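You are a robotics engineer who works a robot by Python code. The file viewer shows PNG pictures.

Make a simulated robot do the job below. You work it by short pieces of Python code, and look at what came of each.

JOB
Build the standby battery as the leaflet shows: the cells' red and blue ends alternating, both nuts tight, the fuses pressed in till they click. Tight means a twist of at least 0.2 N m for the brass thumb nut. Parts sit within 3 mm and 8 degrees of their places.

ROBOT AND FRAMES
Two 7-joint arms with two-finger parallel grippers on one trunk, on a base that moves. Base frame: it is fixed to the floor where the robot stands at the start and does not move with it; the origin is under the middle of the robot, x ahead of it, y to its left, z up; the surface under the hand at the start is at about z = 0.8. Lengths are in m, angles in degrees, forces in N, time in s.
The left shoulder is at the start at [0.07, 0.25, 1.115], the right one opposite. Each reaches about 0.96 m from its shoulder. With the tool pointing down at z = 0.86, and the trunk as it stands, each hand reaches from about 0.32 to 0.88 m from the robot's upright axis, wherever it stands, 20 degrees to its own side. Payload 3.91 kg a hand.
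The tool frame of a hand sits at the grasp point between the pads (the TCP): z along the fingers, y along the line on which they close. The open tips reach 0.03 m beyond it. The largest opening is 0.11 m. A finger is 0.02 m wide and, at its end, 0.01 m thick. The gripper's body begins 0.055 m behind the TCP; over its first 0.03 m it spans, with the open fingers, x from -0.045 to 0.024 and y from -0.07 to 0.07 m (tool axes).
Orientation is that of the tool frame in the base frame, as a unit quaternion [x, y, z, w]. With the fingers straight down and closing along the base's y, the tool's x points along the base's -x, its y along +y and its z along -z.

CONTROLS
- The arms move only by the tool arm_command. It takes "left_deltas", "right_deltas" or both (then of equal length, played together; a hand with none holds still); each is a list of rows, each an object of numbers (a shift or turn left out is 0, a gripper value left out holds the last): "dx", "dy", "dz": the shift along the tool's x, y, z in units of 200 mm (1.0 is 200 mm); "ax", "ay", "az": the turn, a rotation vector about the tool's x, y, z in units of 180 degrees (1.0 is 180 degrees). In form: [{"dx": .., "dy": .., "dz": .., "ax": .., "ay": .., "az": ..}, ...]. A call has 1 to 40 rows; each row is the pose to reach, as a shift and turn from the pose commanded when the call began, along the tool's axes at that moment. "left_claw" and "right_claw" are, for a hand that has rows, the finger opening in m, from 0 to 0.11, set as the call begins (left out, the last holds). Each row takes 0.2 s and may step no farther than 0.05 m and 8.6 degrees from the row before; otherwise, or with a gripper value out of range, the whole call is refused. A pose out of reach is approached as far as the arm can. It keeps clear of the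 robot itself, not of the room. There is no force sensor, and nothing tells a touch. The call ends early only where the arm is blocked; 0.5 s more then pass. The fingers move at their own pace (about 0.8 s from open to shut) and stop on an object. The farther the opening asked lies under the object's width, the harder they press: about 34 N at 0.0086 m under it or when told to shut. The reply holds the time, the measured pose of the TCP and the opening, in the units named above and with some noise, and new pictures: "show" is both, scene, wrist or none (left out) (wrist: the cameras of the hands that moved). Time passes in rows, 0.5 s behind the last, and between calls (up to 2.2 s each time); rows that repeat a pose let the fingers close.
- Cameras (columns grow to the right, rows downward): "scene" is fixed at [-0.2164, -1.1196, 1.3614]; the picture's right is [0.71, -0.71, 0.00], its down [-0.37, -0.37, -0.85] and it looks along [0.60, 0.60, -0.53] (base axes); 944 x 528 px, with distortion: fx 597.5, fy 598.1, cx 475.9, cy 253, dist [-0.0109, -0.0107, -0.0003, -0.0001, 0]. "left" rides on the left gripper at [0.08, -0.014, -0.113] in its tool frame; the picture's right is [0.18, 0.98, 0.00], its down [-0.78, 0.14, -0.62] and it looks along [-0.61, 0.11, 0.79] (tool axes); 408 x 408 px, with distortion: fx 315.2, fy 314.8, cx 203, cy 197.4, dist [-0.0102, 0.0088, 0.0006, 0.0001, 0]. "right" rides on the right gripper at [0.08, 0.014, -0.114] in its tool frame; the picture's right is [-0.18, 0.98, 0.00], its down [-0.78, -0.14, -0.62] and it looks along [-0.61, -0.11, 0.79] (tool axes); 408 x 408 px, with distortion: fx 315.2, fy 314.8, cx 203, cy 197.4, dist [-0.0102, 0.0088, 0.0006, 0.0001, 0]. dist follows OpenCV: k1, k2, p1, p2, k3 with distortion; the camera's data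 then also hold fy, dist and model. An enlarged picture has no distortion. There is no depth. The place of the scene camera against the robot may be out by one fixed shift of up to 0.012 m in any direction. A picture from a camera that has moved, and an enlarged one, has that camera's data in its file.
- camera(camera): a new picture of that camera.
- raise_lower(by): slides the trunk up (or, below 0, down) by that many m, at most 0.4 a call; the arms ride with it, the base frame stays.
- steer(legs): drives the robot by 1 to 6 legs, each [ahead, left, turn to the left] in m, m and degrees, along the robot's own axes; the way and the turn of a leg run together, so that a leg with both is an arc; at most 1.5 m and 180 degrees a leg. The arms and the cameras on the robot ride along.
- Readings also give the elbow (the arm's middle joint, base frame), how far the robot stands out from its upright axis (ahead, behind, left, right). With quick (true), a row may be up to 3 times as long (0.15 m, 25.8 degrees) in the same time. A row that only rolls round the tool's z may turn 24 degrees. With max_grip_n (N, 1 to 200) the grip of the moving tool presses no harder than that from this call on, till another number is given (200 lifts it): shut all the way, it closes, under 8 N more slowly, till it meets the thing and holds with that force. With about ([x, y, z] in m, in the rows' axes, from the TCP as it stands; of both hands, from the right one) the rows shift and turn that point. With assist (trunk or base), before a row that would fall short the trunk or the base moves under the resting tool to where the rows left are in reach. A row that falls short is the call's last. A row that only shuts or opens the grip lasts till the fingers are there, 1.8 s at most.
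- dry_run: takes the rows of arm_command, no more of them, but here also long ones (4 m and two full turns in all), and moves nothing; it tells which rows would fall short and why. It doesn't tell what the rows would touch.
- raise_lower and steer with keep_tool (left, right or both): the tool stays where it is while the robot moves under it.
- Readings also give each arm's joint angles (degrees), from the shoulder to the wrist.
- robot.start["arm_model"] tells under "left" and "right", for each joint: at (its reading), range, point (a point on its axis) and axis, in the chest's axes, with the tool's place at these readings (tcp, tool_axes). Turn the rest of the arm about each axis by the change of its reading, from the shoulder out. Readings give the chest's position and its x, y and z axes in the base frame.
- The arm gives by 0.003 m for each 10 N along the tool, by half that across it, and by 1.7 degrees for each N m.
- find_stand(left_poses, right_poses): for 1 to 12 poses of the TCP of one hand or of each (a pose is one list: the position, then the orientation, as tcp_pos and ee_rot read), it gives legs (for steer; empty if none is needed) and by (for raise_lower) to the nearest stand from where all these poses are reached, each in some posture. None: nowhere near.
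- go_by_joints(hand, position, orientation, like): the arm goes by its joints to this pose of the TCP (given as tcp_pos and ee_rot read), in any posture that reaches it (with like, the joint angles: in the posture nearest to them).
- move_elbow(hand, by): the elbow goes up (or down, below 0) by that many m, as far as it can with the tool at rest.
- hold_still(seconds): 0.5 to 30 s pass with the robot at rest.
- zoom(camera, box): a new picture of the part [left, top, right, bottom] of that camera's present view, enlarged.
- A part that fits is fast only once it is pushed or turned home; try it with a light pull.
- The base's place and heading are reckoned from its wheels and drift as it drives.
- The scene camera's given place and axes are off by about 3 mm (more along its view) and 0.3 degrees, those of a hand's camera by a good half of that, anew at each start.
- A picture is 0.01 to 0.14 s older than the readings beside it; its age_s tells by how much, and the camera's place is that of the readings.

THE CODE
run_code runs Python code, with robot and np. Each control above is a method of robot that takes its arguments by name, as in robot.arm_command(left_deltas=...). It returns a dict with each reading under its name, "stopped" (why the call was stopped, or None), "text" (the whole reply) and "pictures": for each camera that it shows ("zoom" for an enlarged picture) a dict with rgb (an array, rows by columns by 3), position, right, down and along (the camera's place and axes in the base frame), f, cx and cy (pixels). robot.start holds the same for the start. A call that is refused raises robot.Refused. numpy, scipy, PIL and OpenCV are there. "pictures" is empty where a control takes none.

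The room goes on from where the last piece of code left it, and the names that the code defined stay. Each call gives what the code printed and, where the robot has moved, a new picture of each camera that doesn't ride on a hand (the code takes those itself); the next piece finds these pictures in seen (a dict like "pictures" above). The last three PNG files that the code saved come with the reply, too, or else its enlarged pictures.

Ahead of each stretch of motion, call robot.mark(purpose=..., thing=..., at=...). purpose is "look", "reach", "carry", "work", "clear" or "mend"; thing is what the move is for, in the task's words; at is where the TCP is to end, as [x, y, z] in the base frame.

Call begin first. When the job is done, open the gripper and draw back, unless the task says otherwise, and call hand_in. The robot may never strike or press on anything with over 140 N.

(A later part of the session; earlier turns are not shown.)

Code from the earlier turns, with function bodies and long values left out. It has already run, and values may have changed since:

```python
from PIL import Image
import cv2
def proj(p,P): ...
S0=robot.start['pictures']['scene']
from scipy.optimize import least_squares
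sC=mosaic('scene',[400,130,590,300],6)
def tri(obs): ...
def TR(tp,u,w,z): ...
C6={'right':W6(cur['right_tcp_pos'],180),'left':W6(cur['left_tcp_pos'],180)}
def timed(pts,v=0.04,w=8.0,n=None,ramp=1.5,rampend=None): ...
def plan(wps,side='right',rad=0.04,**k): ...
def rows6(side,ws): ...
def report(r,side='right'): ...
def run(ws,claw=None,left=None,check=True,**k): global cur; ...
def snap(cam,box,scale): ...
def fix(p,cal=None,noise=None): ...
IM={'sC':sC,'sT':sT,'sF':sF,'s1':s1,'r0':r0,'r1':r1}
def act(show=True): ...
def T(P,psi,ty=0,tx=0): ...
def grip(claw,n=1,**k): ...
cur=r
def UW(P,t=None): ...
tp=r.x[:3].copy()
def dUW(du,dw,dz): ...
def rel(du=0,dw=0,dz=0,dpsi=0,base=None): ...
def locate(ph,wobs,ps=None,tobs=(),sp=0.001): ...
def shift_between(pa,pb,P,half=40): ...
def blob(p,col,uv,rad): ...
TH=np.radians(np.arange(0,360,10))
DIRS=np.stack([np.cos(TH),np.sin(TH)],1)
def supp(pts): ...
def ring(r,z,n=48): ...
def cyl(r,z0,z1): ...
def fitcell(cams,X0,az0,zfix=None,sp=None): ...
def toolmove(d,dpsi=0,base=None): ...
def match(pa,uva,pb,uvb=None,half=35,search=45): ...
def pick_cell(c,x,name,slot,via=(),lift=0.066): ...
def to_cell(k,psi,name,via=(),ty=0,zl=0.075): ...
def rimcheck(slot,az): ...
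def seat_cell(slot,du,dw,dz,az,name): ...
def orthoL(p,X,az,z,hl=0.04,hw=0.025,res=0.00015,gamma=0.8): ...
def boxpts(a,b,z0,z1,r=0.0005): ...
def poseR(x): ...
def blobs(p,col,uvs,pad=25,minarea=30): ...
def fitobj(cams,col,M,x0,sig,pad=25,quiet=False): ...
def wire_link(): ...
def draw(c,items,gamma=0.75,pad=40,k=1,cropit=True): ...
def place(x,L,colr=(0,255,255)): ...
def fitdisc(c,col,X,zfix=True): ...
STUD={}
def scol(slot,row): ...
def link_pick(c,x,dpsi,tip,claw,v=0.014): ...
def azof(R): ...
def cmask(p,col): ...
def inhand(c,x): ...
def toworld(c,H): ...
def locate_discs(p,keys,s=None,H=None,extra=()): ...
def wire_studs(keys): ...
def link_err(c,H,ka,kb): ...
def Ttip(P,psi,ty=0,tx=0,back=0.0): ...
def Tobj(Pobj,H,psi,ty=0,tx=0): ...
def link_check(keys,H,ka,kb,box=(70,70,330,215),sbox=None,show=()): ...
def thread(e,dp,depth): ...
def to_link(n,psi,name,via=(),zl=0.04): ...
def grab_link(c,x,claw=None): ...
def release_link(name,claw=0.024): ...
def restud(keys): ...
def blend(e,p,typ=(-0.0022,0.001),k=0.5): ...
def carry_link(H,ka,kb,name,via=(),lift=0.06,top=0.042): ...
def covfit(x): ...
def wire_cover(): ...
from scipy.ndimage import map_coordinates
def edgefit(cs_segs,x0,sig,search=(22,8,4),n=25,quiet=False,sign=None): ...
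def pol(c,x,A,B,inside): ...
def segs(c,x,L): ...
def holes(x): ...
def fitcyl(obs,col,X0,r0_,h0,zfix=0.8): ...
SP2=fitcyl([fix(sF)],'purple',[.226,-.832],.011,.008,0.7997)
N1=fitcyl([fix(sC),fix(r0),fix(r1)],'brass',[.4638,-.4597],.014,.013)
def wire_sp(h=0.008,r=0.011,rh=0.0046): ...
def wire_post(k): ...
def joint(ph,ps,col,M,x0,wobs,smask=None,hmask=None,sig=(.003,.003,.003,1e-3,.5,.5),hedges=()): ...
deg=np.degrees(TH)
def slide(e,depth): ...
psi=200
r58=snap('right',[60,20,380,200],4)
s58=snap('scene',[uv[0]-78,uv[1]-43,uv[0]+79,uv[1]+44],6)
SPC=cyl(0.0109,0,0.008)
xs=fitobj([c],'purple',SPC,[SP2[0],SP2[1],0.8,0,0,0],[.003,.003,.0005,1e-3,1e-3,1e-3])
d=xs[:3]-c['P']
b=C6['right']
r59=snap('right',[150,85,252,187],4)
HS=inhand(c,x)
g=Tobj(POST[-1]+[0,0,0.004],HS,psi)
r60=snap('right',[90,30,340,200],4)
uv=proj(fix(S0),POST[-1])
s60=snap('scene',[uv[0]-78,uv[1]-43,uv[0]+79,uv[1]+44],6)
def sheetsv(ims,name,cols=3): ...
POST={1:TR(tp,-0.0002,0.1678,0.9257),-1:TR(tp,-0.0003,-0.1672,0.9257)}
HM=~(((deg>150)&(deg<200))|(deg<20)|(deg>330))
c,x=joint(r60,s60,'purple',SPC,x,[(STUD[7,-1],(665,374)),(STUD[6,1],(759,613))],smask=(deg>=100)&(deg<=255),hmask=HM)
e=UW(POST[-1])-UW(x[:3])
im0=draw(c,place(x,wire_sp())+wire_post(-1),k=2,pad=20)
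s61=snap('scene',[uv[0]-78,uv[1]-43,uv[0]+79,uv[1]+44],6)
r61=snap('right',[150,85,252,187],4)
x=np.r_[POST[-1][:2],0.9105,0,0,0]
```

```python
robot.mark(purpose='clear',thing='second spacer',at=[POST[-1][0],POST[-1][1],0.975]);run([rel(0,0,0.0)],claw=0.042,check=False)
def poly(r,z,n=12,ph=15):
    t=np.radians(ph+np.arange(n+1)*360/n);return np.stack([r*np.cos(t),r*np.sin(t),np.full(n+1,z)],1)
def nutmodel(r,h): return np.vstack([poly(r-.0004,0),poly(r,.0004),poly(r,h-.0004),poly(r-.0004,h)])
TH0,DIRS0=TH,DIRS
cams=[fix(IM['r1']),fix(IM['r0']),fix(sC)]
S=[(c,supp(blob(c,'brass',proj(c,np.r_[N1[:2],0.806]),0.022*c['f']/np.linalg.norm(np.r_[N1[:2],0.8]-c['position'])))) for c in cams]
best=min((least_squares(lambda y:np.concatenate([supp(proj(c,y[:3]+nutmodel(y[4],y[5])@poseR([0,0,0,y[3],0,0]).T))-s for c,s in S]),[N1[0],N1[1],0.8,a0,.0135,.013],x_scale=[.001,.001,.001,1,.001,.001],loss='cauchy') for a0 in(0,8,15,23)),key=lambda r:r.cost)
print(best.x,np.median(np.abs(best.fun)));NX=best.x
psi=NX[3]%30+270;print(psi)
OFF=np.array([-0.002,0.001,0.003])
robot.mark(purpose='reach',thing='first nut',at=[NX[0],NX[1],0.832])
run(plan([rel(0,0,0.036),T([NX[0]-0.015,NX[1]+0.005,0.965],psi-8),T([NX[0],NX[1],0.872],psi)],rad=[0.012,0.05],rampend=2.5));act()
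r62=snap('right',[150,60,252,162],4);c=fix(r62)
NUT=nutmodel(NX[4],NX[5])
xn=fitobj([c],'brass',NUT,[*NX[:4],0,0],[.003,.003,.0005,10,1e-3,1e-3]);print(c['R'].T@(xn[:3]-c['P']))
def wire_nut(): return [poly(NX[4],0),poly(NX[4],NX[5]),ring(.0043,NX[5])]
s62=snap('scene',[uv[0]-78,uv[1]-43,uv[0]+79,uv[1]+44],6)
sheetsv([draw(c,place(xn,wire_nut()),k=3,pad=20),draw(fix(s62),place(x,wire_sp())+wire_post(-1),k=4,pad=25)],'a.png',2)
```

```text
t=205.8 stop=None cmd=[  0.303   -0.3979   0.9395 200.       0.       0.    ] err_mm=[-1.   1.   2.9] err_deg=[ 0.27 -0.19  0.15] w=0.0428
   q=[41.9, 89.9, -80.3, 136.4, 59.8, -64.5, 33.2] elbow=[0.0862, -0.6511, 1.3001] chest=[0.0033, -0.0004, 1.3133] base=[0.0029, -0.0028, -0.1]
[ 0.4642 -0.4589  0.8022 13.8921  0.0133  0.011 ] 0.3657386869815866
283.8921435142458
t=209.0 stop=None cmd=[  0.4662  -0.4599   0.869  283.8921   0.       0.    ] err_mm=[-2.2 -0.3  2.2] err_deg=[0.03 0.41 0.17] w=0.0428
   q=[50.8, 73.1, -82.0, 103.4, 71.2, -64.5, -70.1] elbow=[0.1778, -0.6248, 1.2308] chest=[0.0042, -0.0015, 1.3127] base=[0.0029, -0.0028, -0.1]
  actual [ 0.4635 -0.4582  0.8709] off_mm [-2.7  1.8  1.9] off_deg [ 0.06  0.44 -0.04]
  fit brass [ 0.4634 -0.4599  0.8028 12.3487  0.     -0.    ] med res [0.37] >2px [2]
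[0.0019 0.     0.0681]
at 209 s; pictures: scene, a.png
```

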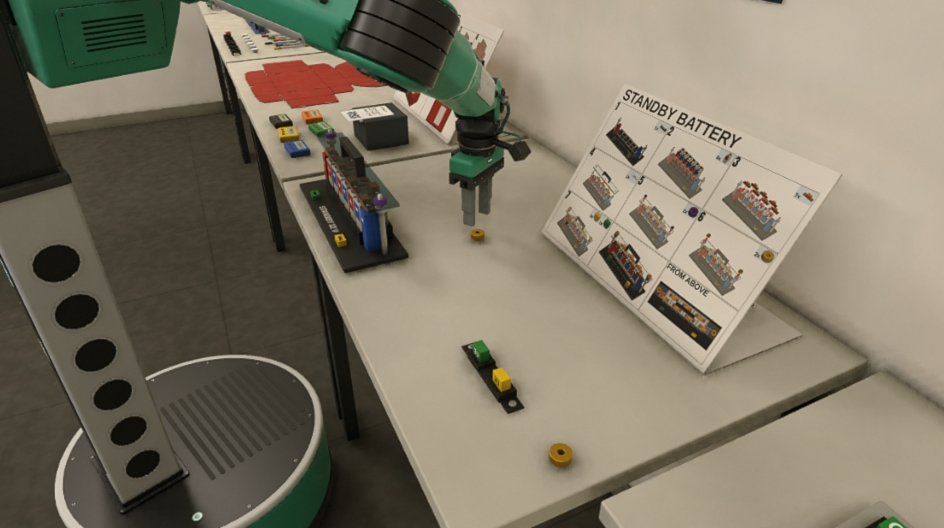

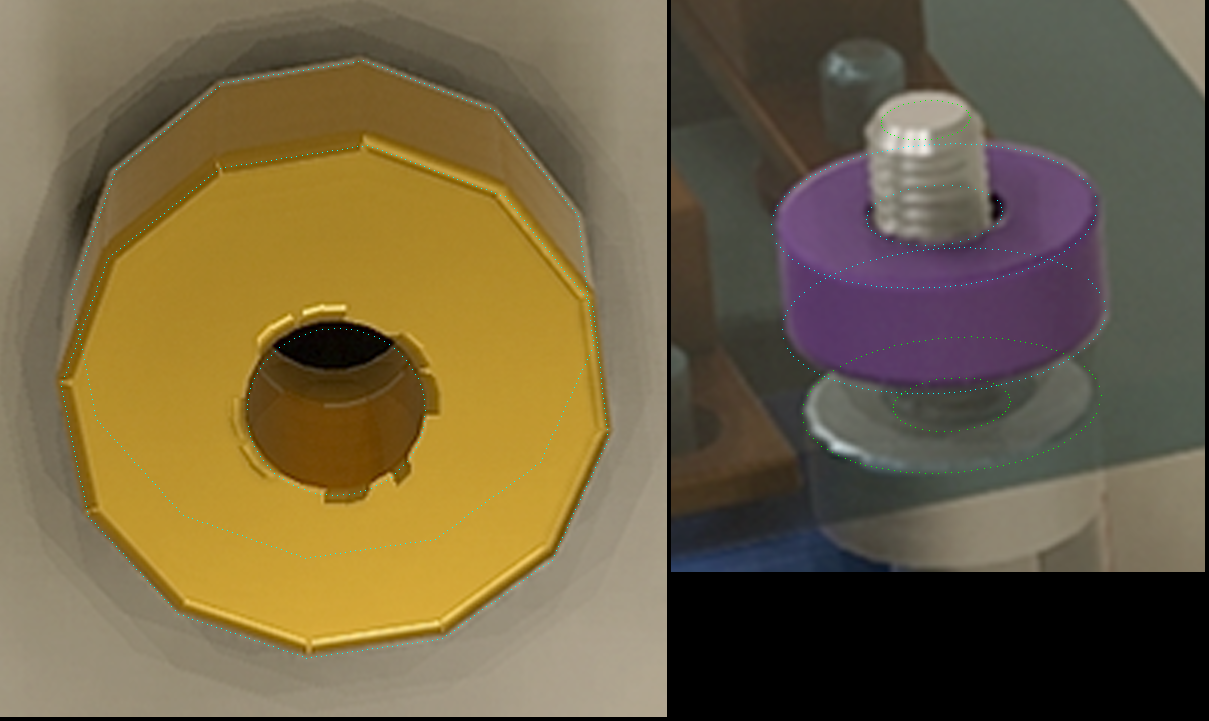

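```python
d=xn[:3]-c['P'];b=C6['right'];dps=(xn[3]-azof(c['R'])+15)%30-15;print(d,dps)
run(plan([b+[d[0],d[1],-0.008,dps,0,0],b+[d[0],d[1],d[2]+0.0295,dps,0,0]],v=0.014,rad=0.006));act()
grip(0.0,max_grip_n=16);assert 0.023<cur['right_width']<0.028
r63=snap('right',[150,85,252,187],4);c=fix(r63)
x=fitobj([c],'brass',NUT,np.r_[c['P'][:2],0.8022,xn[3],0,0],[.003,.003,.0008,3,1e-3,1e-3]);HN=inhand(c,x);print(HN[0])
im0=draw(c,place(x,wire_nut()),k=2,pad=30)
OFF=np.array([-0.0022,0.0012,0.0035]);psi=385;g=Tobj(POST[-1]+[0,0,0.0065],HN,psi)
robot.mark(purpose='carry',thing='first nut',at=[POST[-1][0],POST[-1][1],0.956])
run(plan([rel(0,0,0.158,25),Tobj(POST[-1]+[0,0,0.032],HN,psi),g],rad=[0.07,0.012],rampend=3));act()
r64=snap('right',[90,30,340,200],4);s64=snap('scene',[uv[0]-78,uv[1]-43,uv[0]+79,uv[1]+44],6)
c=fix(r64);x=toworld(c,HN)
sheetsv([draw(c,place(x,wire_nut())+wire_post(-1)+wire_studs([(7,-1),(6,1),(6,-1)]),cropit=False),draw(fix(s64),place(x,wire_nut())+wire_post(-1),k=4,pad=25)],'a.png',2)
Image.fromarray(im0).save('b.png')
```

```text
[-0.0001 -0.0018 -0.0681] -1.502206105204749
t=210.4 stop=None cmd=[  0.4661  -0.4617   0.8304 282.3899   0.       0.    ] err_mm=[-2.4  2.3  0.7] err_deg=[-0.27  0.22  0.2 ] w=0.0428
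   q=[47.8, 70.4, -82.8, 99.5, 68.9, -60.7, -68.7] elbow=[0.1845, -0.6202, 1.2123] chest=[0.0043, -0.0016, 1.3127] base=[0.0029, -0.0028, -0.1]
  actual [ 0.4638 -0.4584  0.8317] off_mm [-2.4  3.3  1.3] off_deg [-0.04  0.26  0.09]
t=212.1 stop=None cmd=[  0.4661  -0.4617   0.8304 282.3899   0.       0.    ] err_mm=[-1.9  2.   1.4] err_deg=[-0.07 -0.09  0.2 ] w=0.0245
   q=[47.7, 70.4, -82.8, 99.5, 68.9, -60.4, -68.8] elbow=[0.1845, -0.6202, 1.2123] chest=[0.0043, -0.0014, 1.3127] base=[0.0029, -0.0028, -0.1]
  fit brass [ 0.4628 -0.4599  0.804  13.1153  0.      0.    ] med res [0.52] >2px [2]
[ 0.0009 -0.      0.0285]
t=215.8 stop=None cmd=[  0.3001  -0.3986   0.9572 385.       0.       0.    ] err_mm=[-2.9 -1.1  3.3] err_deg=[ 0.11  0.02 -0.04] w=0.0244
   q=[46.1, 92.3, -81.9, 138.1, 62.8, -65.6, -153.1] elbow=[0.0759, -0.6494, 1.3132] chest=[0.002, -0.0017, 1.3128] base=[0.0029, -0.0028, -0.1]
  actual [ 0.2979 -0.399   0.9612] off_mm [-2.2 -0.3  4. ] off_deg [ 0.07  0.07 -0.17]
at 216 s; pictures: scene, a.png, b.png
```

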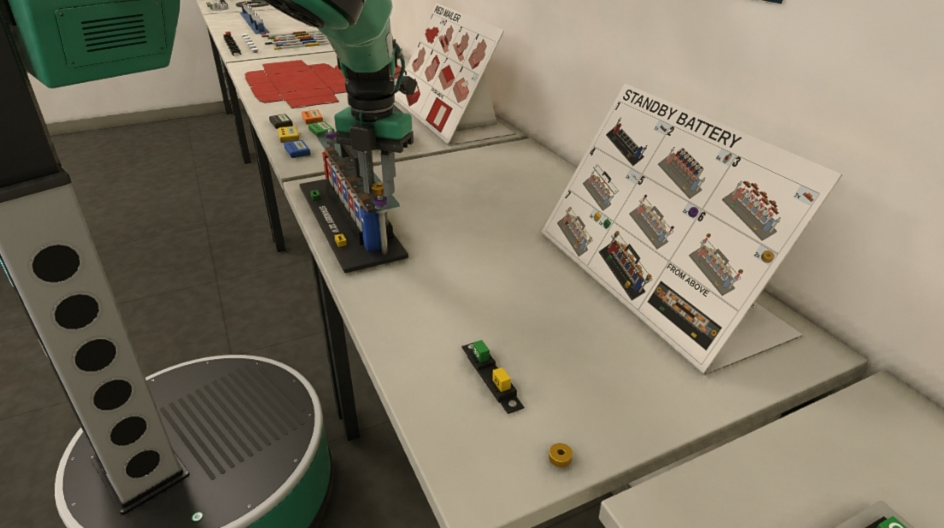

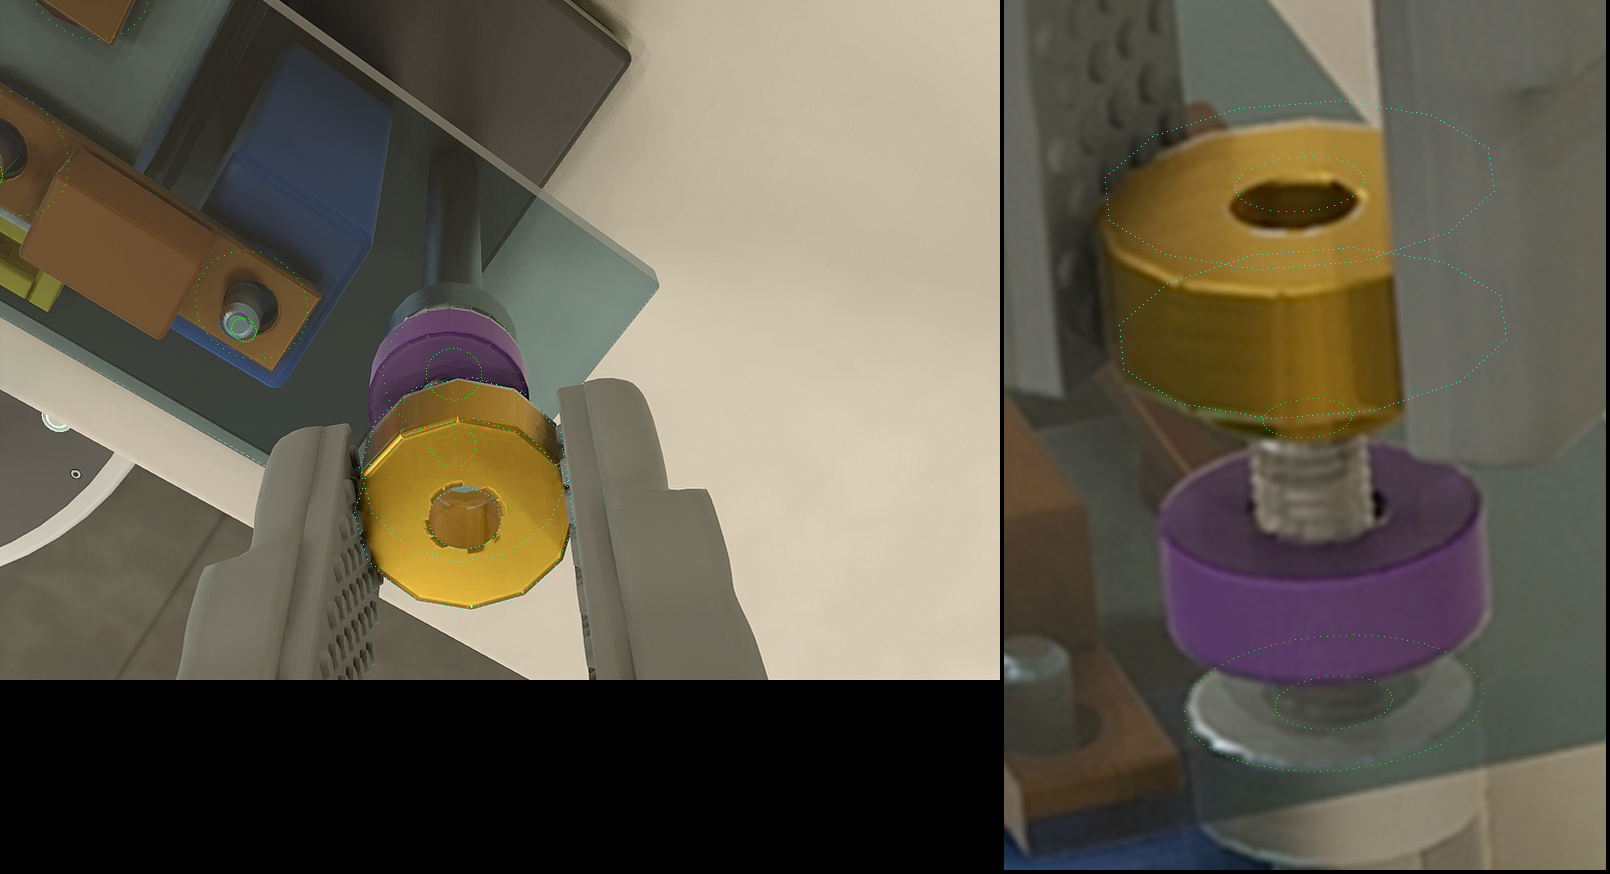

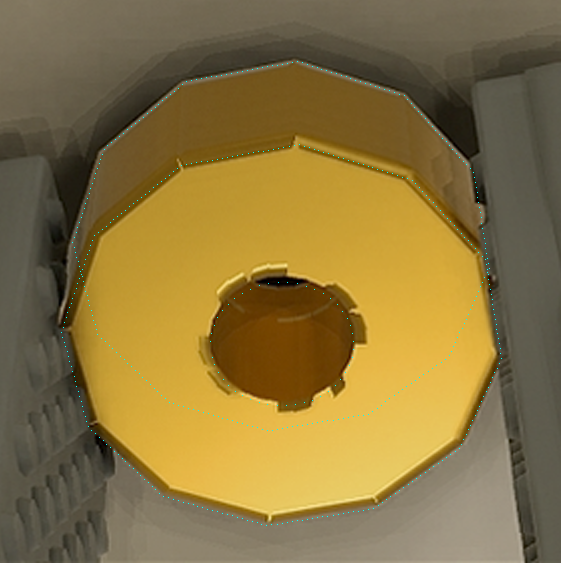

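```python
Xt=x[:3]+[0,0,NX[5]]
uvs=proj(fix(s64),Xt)+[-1.25,5.25];uvh=np.array([465,517.])
c=locate_discs(r64,[],extra=[(STUD[7,-1],(240,325))])
Xn,res=tri([(c,*uvh),(fix(s64),*uvs)]);print(UW(Xn),res,'in hand',c['R'].T@(Xn-c['P']))
def tri_joint(ph,ps,uvh,uvs,wobs):
    def f(y):
        c=fix(ph,noise=y[:6]);return np.concatenate([(proj(c,y[6:])-uvh)/1.0,(proj(fix(ps),y[6:])-uvs)/0.6,y[:3]/0.001,y[3:6]/np.radians(0.08)]+[(proj(c,X)-uv)/1.2 for X,uv in wobs])
    X0=tri([(fix(ph),*uvh),(fix(ps),*uvs)])[0];r=least_squares(f,np.r_[np.zeros(6),X0],x_scale=.001);ph['noise']=r.x[:6];c=fix(ph)
    print('  noise',np.round(r.x[:3]*1000,1),'off',np.round((c['P']-ph['c6'][:3])*1000,1),'res',np.round(r.fun[:4],1),np.round(r.fun[10:],1),'in hand',c['R'].T@(r.x[6:]-c['P']));return c,r.x[6:]
c,Xn=tri_joint(r64,s64,uvh,uvs,[(STUD[7,-1],(240,325))]);print((UW(POST[-1])-UW(Xn))*1000)
cs=fix(s64)
it=[(Xn+poly(.0133,0)@poseR([0,0,0,x[3],0,0]).T,(0,255,255)),(Xn+poly(.0133,-.010)@poseR([0,0,0,x[3],0,0]).T,(0,255,255)),(Xn+ring(.009,-.0132),(255,0,0)),(Xn+ring(.0043,0),(0,255,255))]
sheetsv([draw(c,it+wire_post(-1),k=3,pad=20),draw(cs,it+wire_post(-1),k=5,pad=15)],'a.png',2)
```

```text
noise [-0.5 -0.6  0.2] off [-2.6 -0.9  4.2] med [] >2 []
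[-0.0004 -0.1697  0.9427] [0.1117 0.1117] in hand [ 0.0003 -0.0001  0.0186]
  noise [-0.6 -0.5  0.1] off [-2.7 -0.8  4.1] res [-0.3  0.2  0.4  0.1] [ 0.5 -0.2] in hand [ 0.0004 -0.      0.0185]
[  0.1694   2.4068 -16.9932]
at 216 s; pictures: a.png
```

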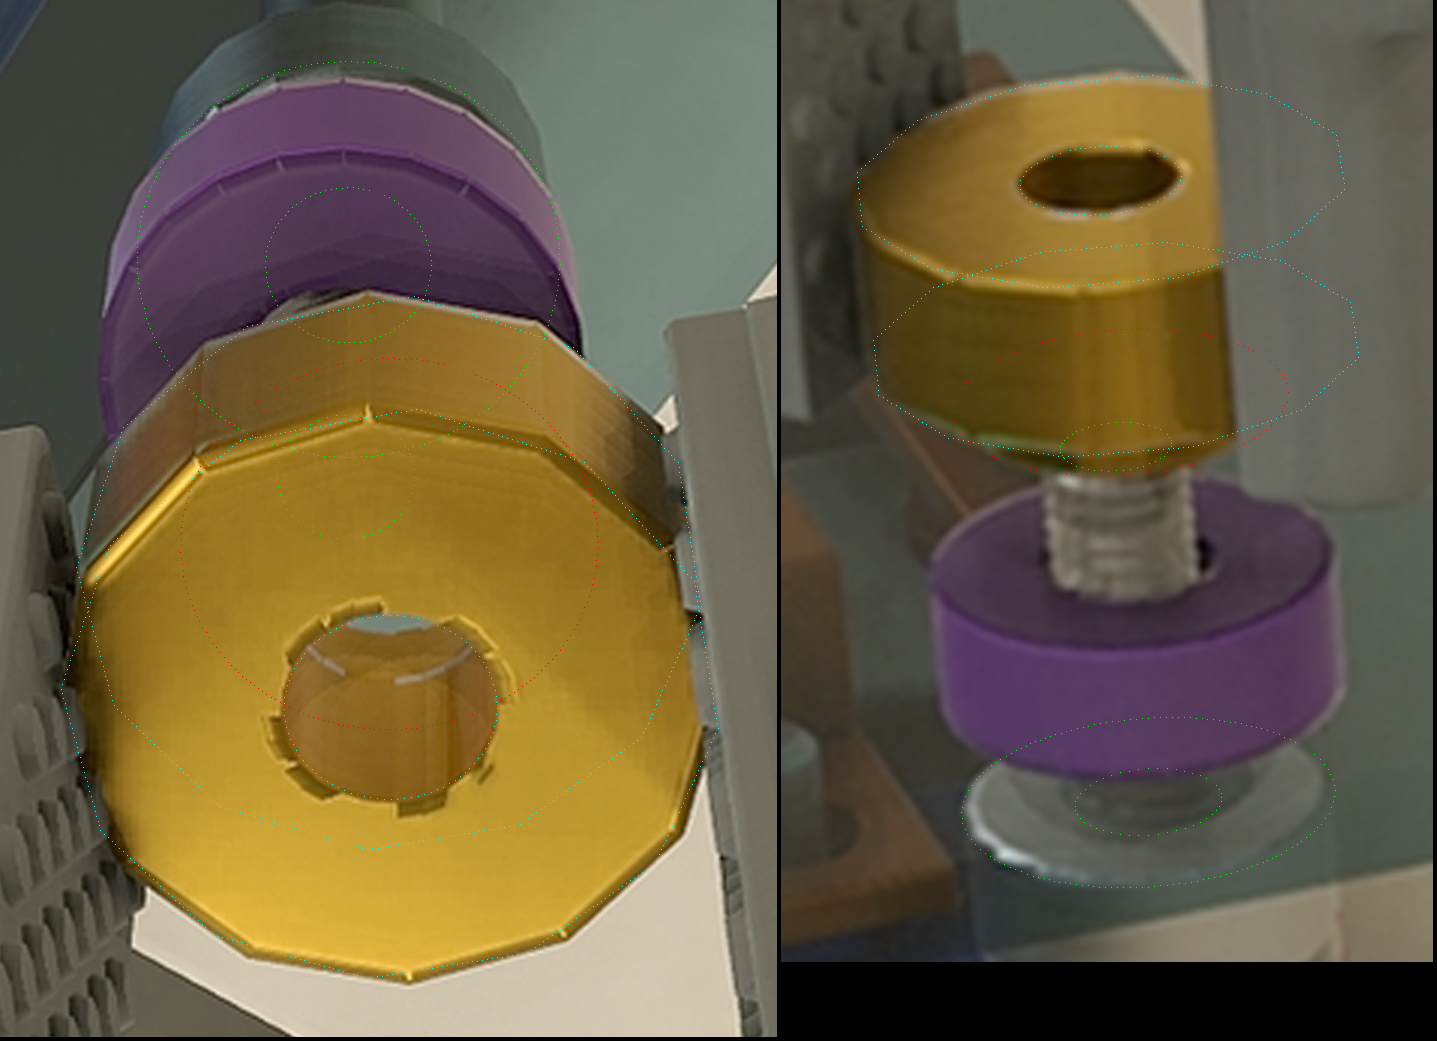

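```python
e=blend(UW(POST[-1])-UW(Xn-[0,0,0.0132]),r64,typ=(-0.0022,0.0012),k=0.4)
run([rel(e[0],e[1],z) for z in(-0.001,-0.003,-0.005,-0.0075)]);act()
def nutlook(k,box=(130,70,290,200),name='a.png'):
    uv=proj(fix(S0),POST[k]);p=snap('right',list(box),4);s=snap('scene',[uv[0]-78,uv[1]-43,uv[0]+79,uv[1]+44],6)
    P0=POST[k]*[1,1,0];it=[(P0+ring(.0043,z),(0,255,255)) for z in(0.9315,0.9365)]+[(P0+ring(.011,0.9185),(0,255,0))]
    sheetsv([p['rgb'],draw(fix(s),it,k=5,pad=22,gamma=0.7)],name,2);return p,s
r65,s65=nutlook(-1,box=(120,60,290,200))
```

```text
corr [ 0.24  1.56 -3.79]
t=216.8 stop=None cmd=[  0.3008  -0.3972   0.9497 385.       0.       0.    ] err_mm=[-2.   0.4  5. ] err_deg=[ 0.09  0.14 -0.18] w=0.0244
   q=[45.6, 91.3, -82.2, 137.6, 61.9, -65.6, -152.4] elbow=[0.0799, -0.6532, 1.3105] chest=[0.0027, -0.0005, 1.3125] base=[0.0029, -0.0028, -0.1]
  actual [ 0.2988 -0.3979  0.9546] off_mm [-2.  -0.6  4.9] off_deg [ 0.01  0.13 -0.18]
at 217 s; pictures: scene, a.png
```

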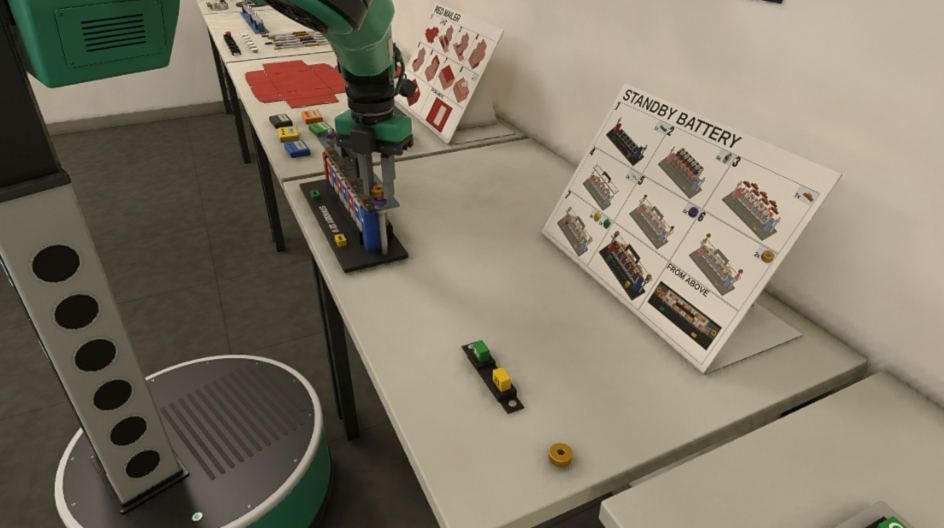

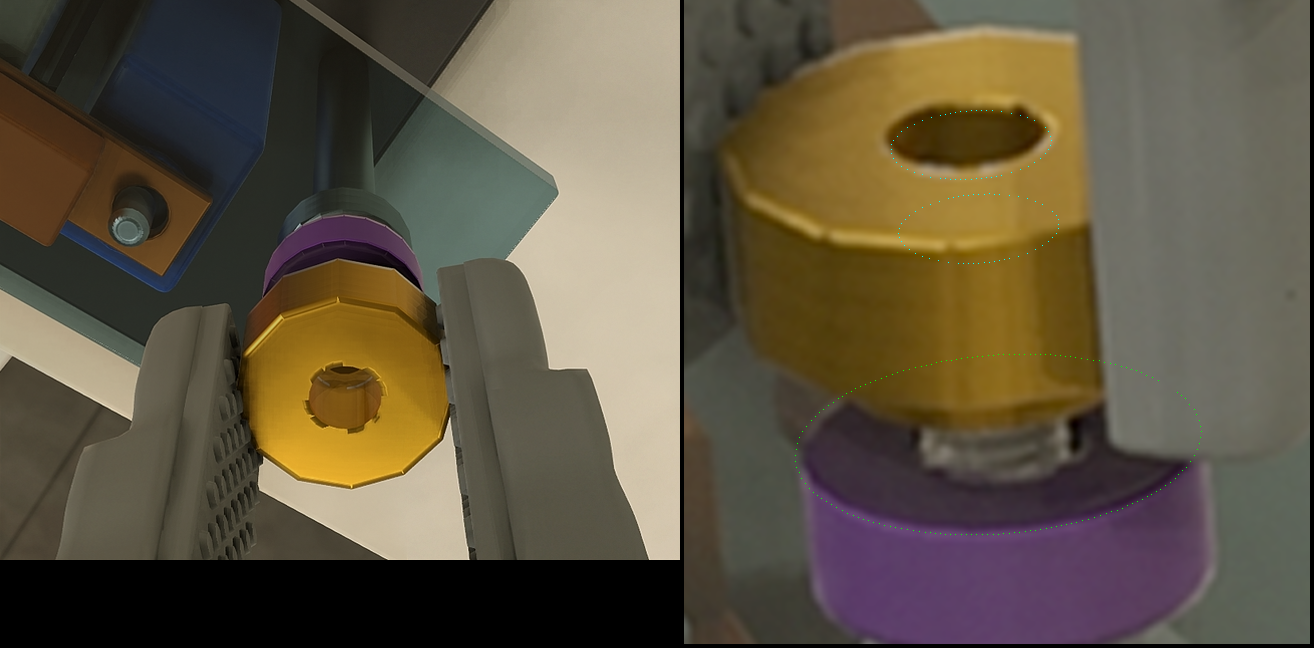

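```python
robot.mark(purpose='work',thing='first nut',at=[POST[-1][0],POST[-1][1],0.950])
def rollrows(dpsi,dz=0.0,w=23.5,ramp=1.5,rampend=None):
    b=C6['right'];return timed(np.linspace(b,b+[0,0,dz,dpsi,0,0],50),w=w,ramp=ramp,rampend=rampend)
ws=rollrows(-315,-0.0012,w=18)
print(len(ws),robot.dry_run(right_deltas=rows6('right',ws))['text'])
try: run(ws,check=False)
except robot.Refused as ex: print('refused',ex)
act();r66,s66=nutlook(-1,box=(120,60,290,200))
```

```text
19 right hand would fall short: row 11, 12, 13, 14, 15, 16 (row 11: joint 2, 7 at its end (1 is at the shoulder); short by 0.002 m and 80.0 degrees; another posture of the arm reaches the last pose; with assist the robot looks for a place from which the rows are in reach)
t=221.1 stop=None cmd=[ 0.3008 -0.3972  0.9485 70.      0.      0.    ] err_mm=[-1.5 -1.   5.8] err_deg=[-0.07  0.09 -0.11] w=0.0244
   q=[36.7, 91.3, -73.6, 137.5, 61.5, -65.3, 162.9] elbow=[0.0827, -0.6501, 1.3095] chest=[0.0031, -0.0006, 1.3123] base=[0.0029, -0.0028, -0.1]
  actual [ 0.2988 -0.3972  0.9534] off_mm [-2.   0.   4.9] off_deg [-0.15 -0.04 -0.14]
at 221 s; pictures: scene, a.png
```

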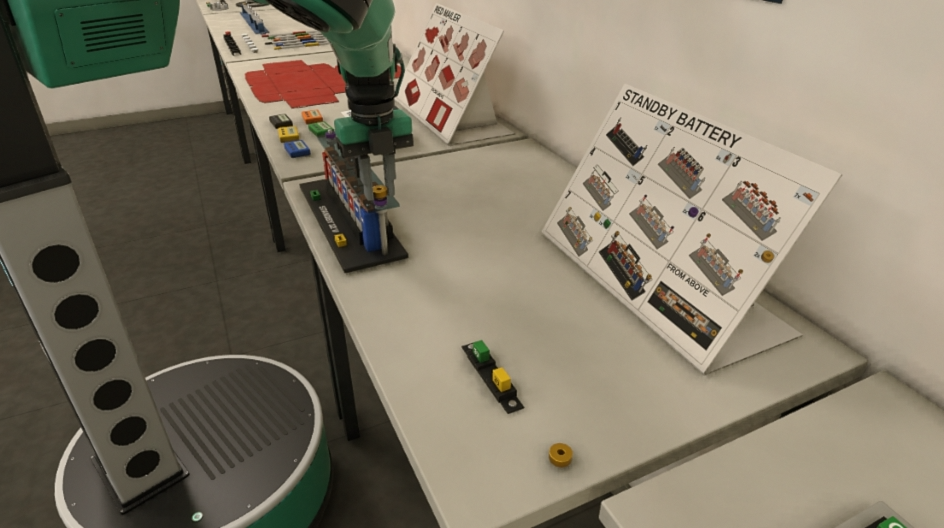

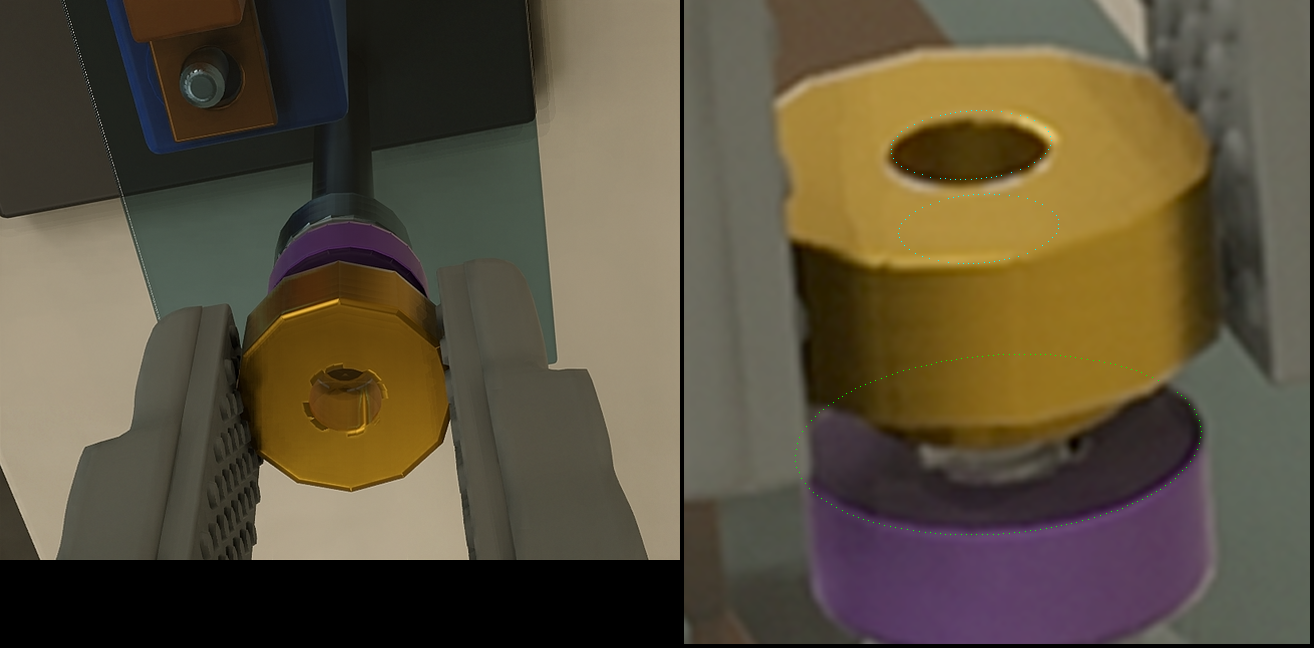

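```python
def roll(dpsi,dz,claw,w=23.5,rampend=None,lead=1,dxy=(0,0),**k):
    global cur
    ws=np.vstack([[C6['right']]*lead,rollrows(dpsi,dz,w=w,rampend=rampend)]) if lead else rollrows(dpsi,dz,w=w,rampend=rampend)
    rows=rows6('right',ws)
    for r_,w_ in zip(rows,ws): r_['ax']=r_['ay']=0.0;r_['az']=float(-(w_[3]-C6['right'][3])/180)
    t=robot.dry_run(right_deltas=rows)['text']
    assert 'every row is in reach' in t,t
    r=robot.arm_command(right_deltas=rows,right_claw=claw,**k);cur=r;C6['right']=ws[-1].copy();report(r)
    if r['stopped']: print(r['text']);raise RuntimeError('stopped')
def nutz(k,zg):
    uv=proj(fix(S0),POST[k]);s=snap('scene',[uv[0]-78,uv[1]-43,uv[0]+79,uv[1]+44],6);cs=fix(s);P0=POST[k]*[1,1,0]
    g=cv2.GaussianBlur(s['rgb'][...,0].astype(np.float32),(0,0),0.6);best=None
    for du in np.arange(-1.5,1.6,0.25):
        for z in np.arange(zg-0.003,zg+0.003,0.00005):
            Q=P0+dUW(du/1000,0,z);a=proj(cs,Q+ring(.0036,0));b=proj(cs,Q+ring(.0051,0))
            sc=map_coordinates(g,[b[:,1],b[:,0]],order=1).mean()-map_coordinates(g,[a[:,1],a[:,0]],order=1).mean()
            if best is None or sc>best[0]: best=(sc,du,z)
    print('  nut top z %.5f du %.2f score %.0f'%(best[2],best[1],best[0]));return best[2],s
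zn,s=nutz(-1,0.936)
roll(330,0.0012,0.036)
zn,s=nutz(-1,zn)
roll(-330,-0.00115,0.0)
zn,s=nutz(-1,zn-0.001)
r67,s67=nutlook(-1,box=(120,60,290,200))
```

```text
nut top z 0.93610 du -0.25 score 102
t=225.1 stop=None cmd=[  0.3008  -0.3972   0.9497 400.       0.       0.    ] err_mm=[-2.7 -0.2  4.9] err_deg=[0.14 0.29 0.13] w=0.0354
   q=[27.6, 91.4, -64.4, 137.5, 62.0, -65.1, -167.5] elbow=[0.0811, -0.6483, 1.3091] chest=[0.0038, 0.0002, 1.3125] base=[0.0029, -0.0028, -0.1]
  nut top z 0.93605 du -0.25 score 96
t=229.5 stop=None cmd=[ 0.3008 -0.3972  0.9485 70.      0.      0.    ] err_mm=[-1.7 -2.1  2.8] err_deg=[-0.29  0.22 -0.2 ] w=0.0247
   q=[22.7, 91.2, -59.9, 137.4, 61.4, -65.3, 163.3] elbow=[0.08, -0.6505, 1.309] chest=[0.0035, -0.0003, 1.3125] base=[0.0028, -0.0028, -0.1]
  nut top z 0.93500 du -0.25 score 98
at 230 s; pictures: scene, a.png
```

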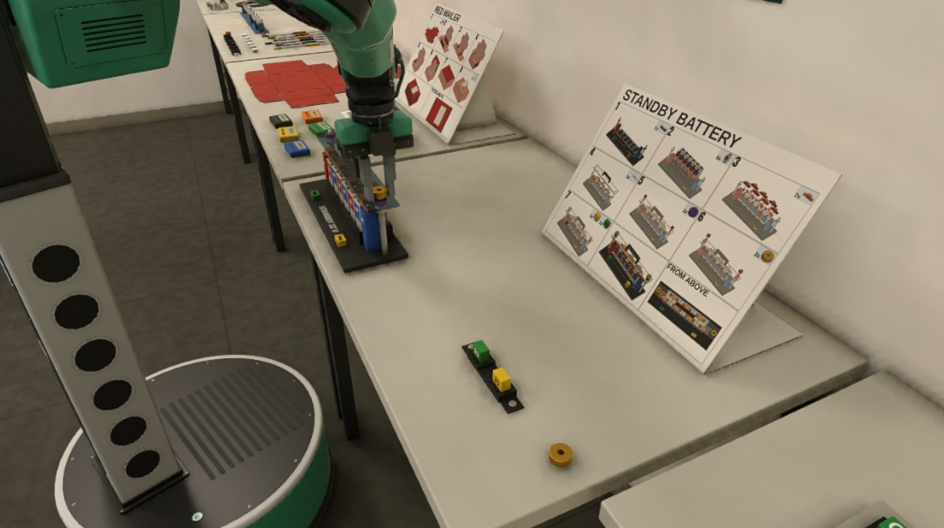

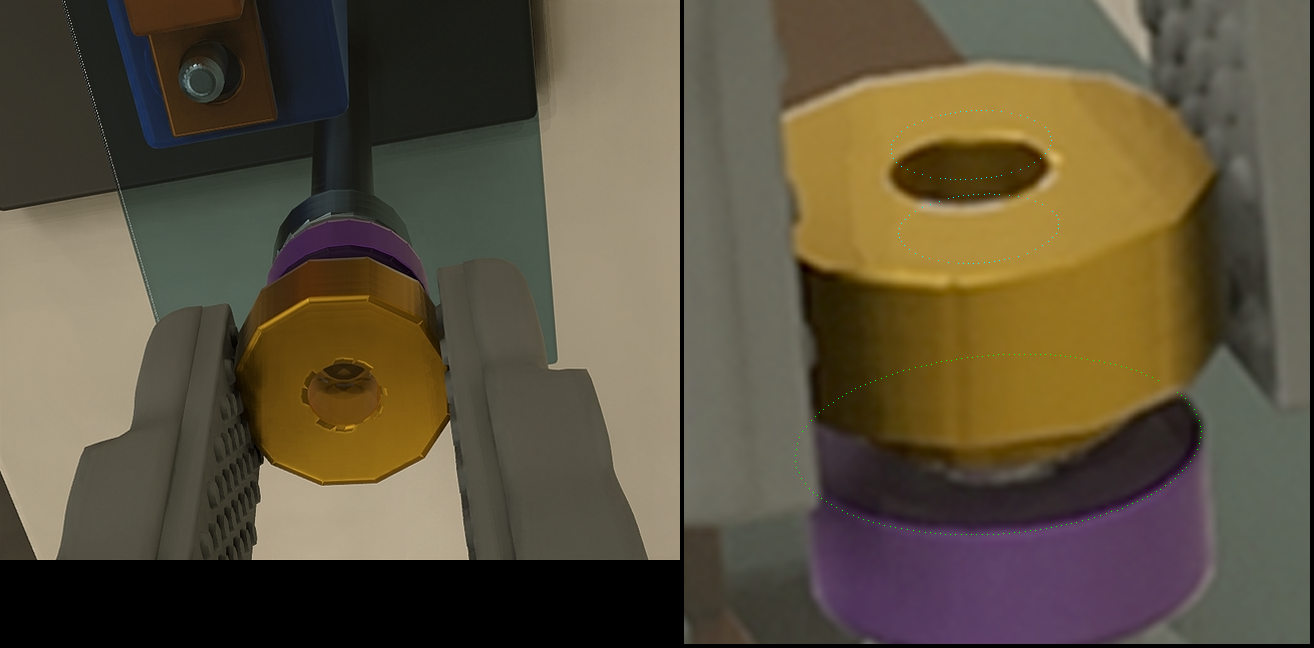

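```python
NUT=nutmodel(0.0133,0.010)
def nutyaw(k,zn):
    p=snap('right',[150,85,252,187],4);c=fix(p);ps=azof(c['R'])
    Xc=c['P']+c['R']@[0,0,0.03];S=supp(blobs(c,'brass',proj(c,Xc+NUT),30))
    rs=[least_squares(lambda y:np.r_[(supp(proj(c,y[:3]+NUT@poseR([0,0,0,y[3],0,0]).T))-S)[HM2],(y[2]-zn+0.01)/0.001],[Xc[0],Xc[1],zn-0.01,ps+a0],x_scale=[.001,.001,.001,1],loss='cauchy') for a0 in(-10,0,10)]
    r=min(rs,key=lambda r:r.cost);y=r.x;rel_=(y[3]-ps+15)%30-15
    print('  nut in hand',np.round(c['R'].T@(y[:3]-c['P'])*1000,1),'yaw vs hand %.1f'%rel_,'res %.2f'%np.median(np.abs(r.fun)));return rel_,p
HM2=~(((deg>165)&(deg<195))|(deg<15)|(deg>345))
def stroke(k,zn,hi=401,lo=70,dz=0.0):
    a,p=nutyaw(k,zn);ps=C6['right'][3]
    tgt=ps+a+30*np.floor((hi-ps-a)/30)
    roll(tgt-ps,dz,0.036)
    a,p=nutyaw(k,zn)
    roll(lo-tgt,(lo-tgt)/360*0.00125,0.0)
    z2,s=nutz(k,zn-0.001);print('  sank %.2f mm for %.0f deg (pitch gives %.2f)'%((zn-z2)*1000,tgt-lo,(tgt-lo)/360*1.25));return z2
zn=stroke(-1,zn)
zn=stroke(-1,zn)
a,p=nutyaw(-1,zn)
r68,s68=nutlook(-1,box=(120,60,290,200))
```

```text
nut in hand [ 2.3  0.1 25.8] yaw vs hand -7.4 res 0.35
t=233.6 stop=None cmd=[  0.3008  -0.3972   0.9485 392.6461   0.       0.    ] err_mm=[-2.6  1.5  3. ] err_deg=[-0.14  0.08  0.09] w=0.0365
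   q=[16.6, 91.0, -53.8, 137.6, 61.1, -65.3, -159.2] elbow=[0.0814, -0.6497, 1.3058] chest=[0.0037, 0.0003, 1.3125] base=[0.0029, -0.0028, -0.1]
  nut in hand [ 0.4  2.  25.5] yaw vs hand -0.4 res 0.30
t=238.0 stop=None cmd=[ 0.3008 -0.3972  0.9474 70.      0.      0.    ] err_mm=[-0.9  0.4  3. ] err_deg=[0.19 0.13 0.05] w=0.0245
   q=[14.5, 91.1, -51.8, 137.4, 61.4, -64.8, 163.2] elbow=[0.086, -0.6485, 1.3087] chest=[0.0041, 0.0001, 1.3125] base=[0.0029, -0.0028, -0.1]
  nut top z 0.93395 du -0.50 score 95
  sank 1.05 mm for 323 deg (pitch gives 1.12)
  nut in hand [-0.6  0.2 26. ] yaw vs hand 7.1 res 0.48
t=241.8 stop=None cmd=[  0.3008  -0.3972   0.9474 377.117    0.       0.    ] err_mm=[-0.9  0.6  3.1] err_deg=[-0.24  0.08  0.13] w=0.0358
   q=[10.4, 90.9, -47.7, 137.4, 61.2, -65.1, -143.8] elbow=[0.0854, -0.6526, 1.307] chest=[0.0038, 0.0002, 1.3125] base=[0.0029, -0.0028, -0.1]
  nut in hand [ 0.6  1.2 25.2] yaw vs hand 1.0 res 0.18
t=246.0 stop=None cmd=[ 0.3008 -0.3972  0.9463 70.      0.      0.    ] err_mm=[-0.8  0.   3.5] err_deg=[-0.07  0.09 -0.2 ] w=0.0243
   q=[9.6, 91.1, -47.1, 137.2, 61.2, -64.8, 163.5] elbow=[0.0838, -0.6515, 1.3054] chest=[0.0041, -0.002, 1.3123] base=[0.0029, -0.0028, -0.1]
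  nut top z 0.93285 du -0.25 score 93
  sank 1.10 mm for 307 deg (pitch gives 1.07)
  nut in hand [ 1.1  0.2 25.7] yaw vs hand -6.1 res 0.42
at 246 s; pictures: scene, a.png
```

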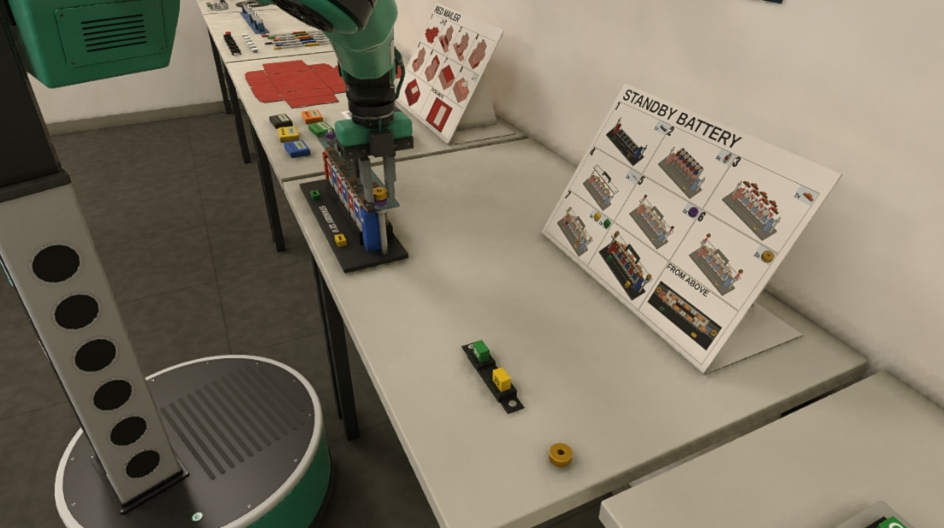

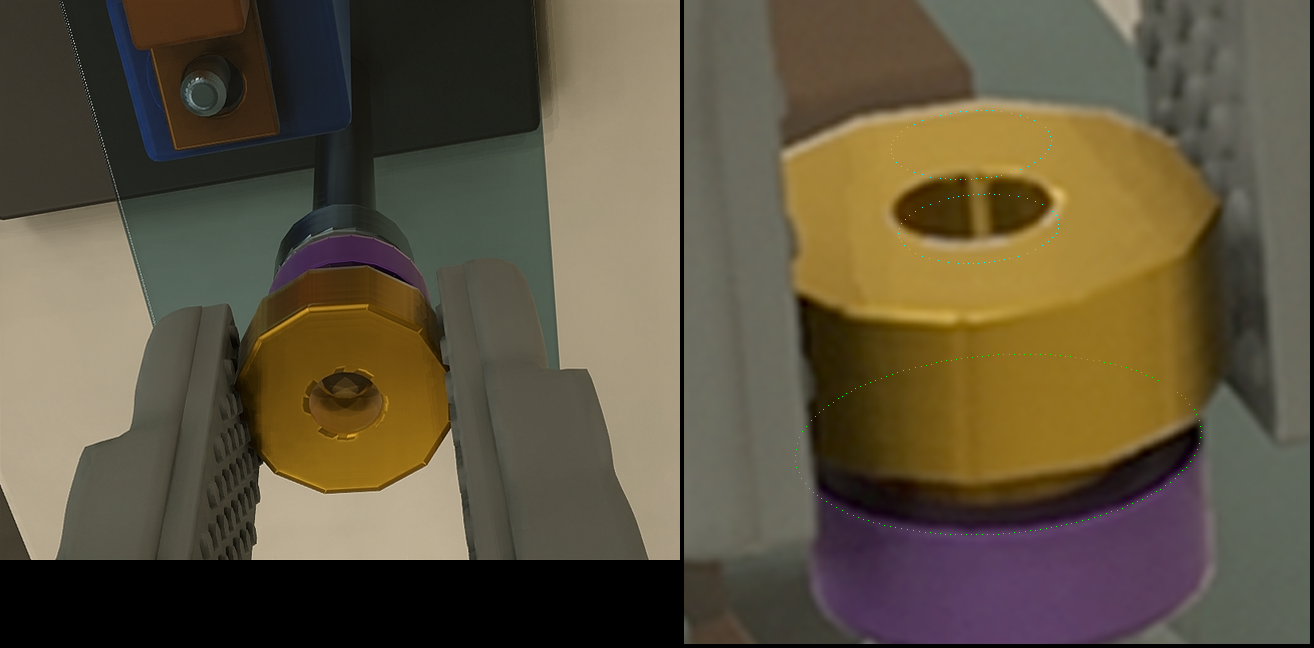

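```python
ps=C6['right'][3];tgt=ps+a+30*np.floor((401-ps-a)/30)
roll(tgt-ps,0.0,0.036);a,p=nutyaw(-1,zn);act()
roll(70-tgt,-0.001,0.0,w=18,lead=2,rampend=3);act()
z2,s=nutz(-1,zn-0.001);print('sank',(zn-z2)*1000,'for',tgt-70);zn=z2
a,p=nutyaw(-1,zn)
r69,s69=nutlook(-1,box=(120,60,290,200))
```

```text
t=250.1 stop=None cmd=[  0.3008  -0.3972   0.9463 393.9415   0.       0.    ] err_mm=[-3.2  1.   1.7] err_deg=[ 0.29 -0.15  0.36] w=0.0358
   q=[6.3, 91.1, -44.2, 137.3, 60.7, -64.2, -160.5] elbow=[0.0838, -0.6515, 1.3054] chest=[0.0041, -0.0014, 1.3124] base=[0.0029, -0.0028, -0.1]
  nut in hand [-0.1  2.  24.9] yaw vs hand -0.5 res 0.28
  actual [ 0.2986 -0.3967  0.9488] off_mm [-2.2  0.5  2.5] off_deg [ 0.23 -0.2   0.15]
t=255.7 stop=None cmd=[ 0.3008 -0.3972  0.9453 70.      0.      0.    ] err_mm=[-2.7  0.7  2.6] err_deg=[0.   0.   0.05] w=0.0264
   q=[6.4, 90.9, -44.1, 137.2, 60.9, -64.8, 163.4] elbow=[0.0838, -0.6479, 1.3065] chest=[0.0051, -0.0015, 1.3122] base=[0.0029, -0.0028, -0.1]
  actual [ 0.2986 -0.3959  0.9487] off_mm [-2.2  1.3  3.4] off_deg [-0.08  0.18 -0.09]
  nut top z 0.93220 du -0.50 score 96
sank 0.6500000000003725 for 323.9414564313651
  nut in hand [-0.4  0.1 25.1] yaw vs hand 10.3 res 0.38
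at 256 s; pictures: scene, a.png
```

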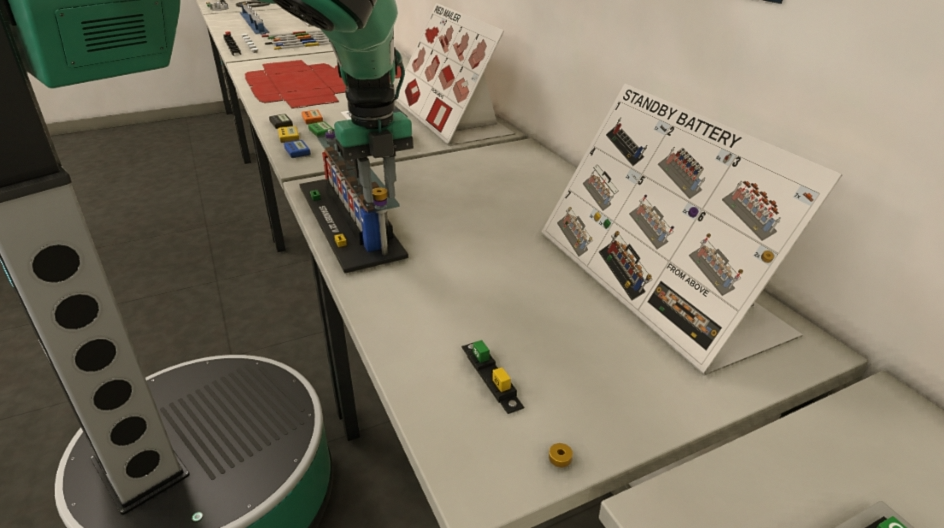

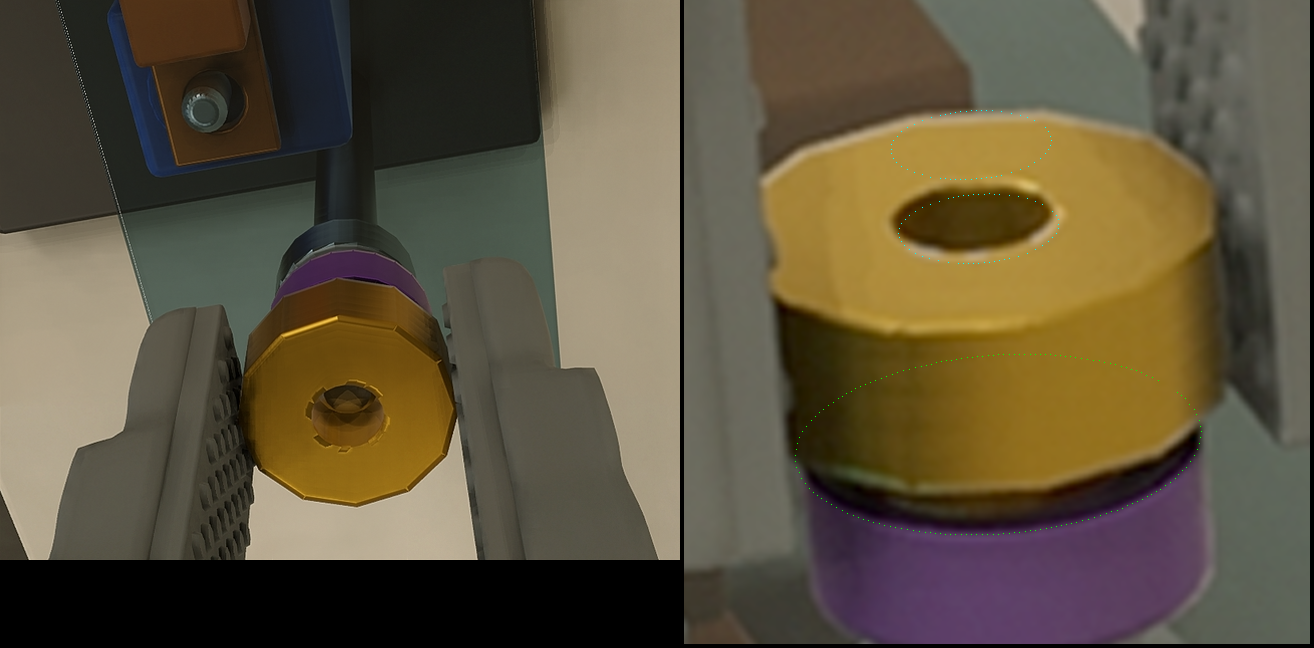

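```python
ps=C6['right'][3];nut0=ps+a
roll(30+a,0.0,0.036,lead=1);a,p0=nutyaw(-1,zn);act();nut0=C6['right'][3]+a
roll(-12,0.0,0.0,w=4,lead=2,max_grip_n=32);P,R,p=act()
a,p1=nutyaw(-1,zn);print('nut turned',azof(R)+a-nut0)
z2,s=nutz(-1,zn)
r70,s70=nutlook(-1,box=(120,60,290,200))
```

```text
t=257.4 stop=None cmd=[  0.3008  -0.3972   0.9453 110.2697   0.       0.    ] err_mm=[-2.7  0.4  2.5] err_deg=[ 0.09 -0.07  0.09] w=0.0358
   q=[5.9, 91.2, -44.1, 137.1, 60.6, -63.9, 123.1] elbow=[0.0853, -0.6493, 1.3078] chest=[0.004, -0.0014, 1.3121] base=[0.0029, -0.0028, -0.1]
  nut in hand [-0.1  0.3 23.4] yaw vs hand 0.6 res 0.31
  actual [ 0.2985 -0.3966  0.9475] off_mm [-2.3  0.6  2.2] off_deg [ 0.06 -0.04  0.1 ]
t=259.2 stop=None cmd=[ 0.3008 -0.3972  0.9453 98.2697  0.      0.    ] err_mm=[-2.2  0.8  2.8] err_deg=[0.   0.   0.81] w=0.0242
   q=[6.0, 90.9, -44.0, 137.2, 60.6, -64.4, 134.5] elbow=[0.0868, -0.6471, 1.307] chest=[0.0042, -0.0016, 1.3121] base=[0.0029, -0.0028, -0.1]
  actual [ 0.299  -0.396   0.9468] off_mm [-1.8  1.2  1.5] off_deg [ 0.01 -0.02  0.7 ]
  nut in hand [ 0.2  0.2 23.8] yaw vs hand 8.6 res 0.29
nut turned -3.296557365976412
  nut top z 0.93215 du -0.75 score 41
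at 259 s; pictures: scene, a.png
```

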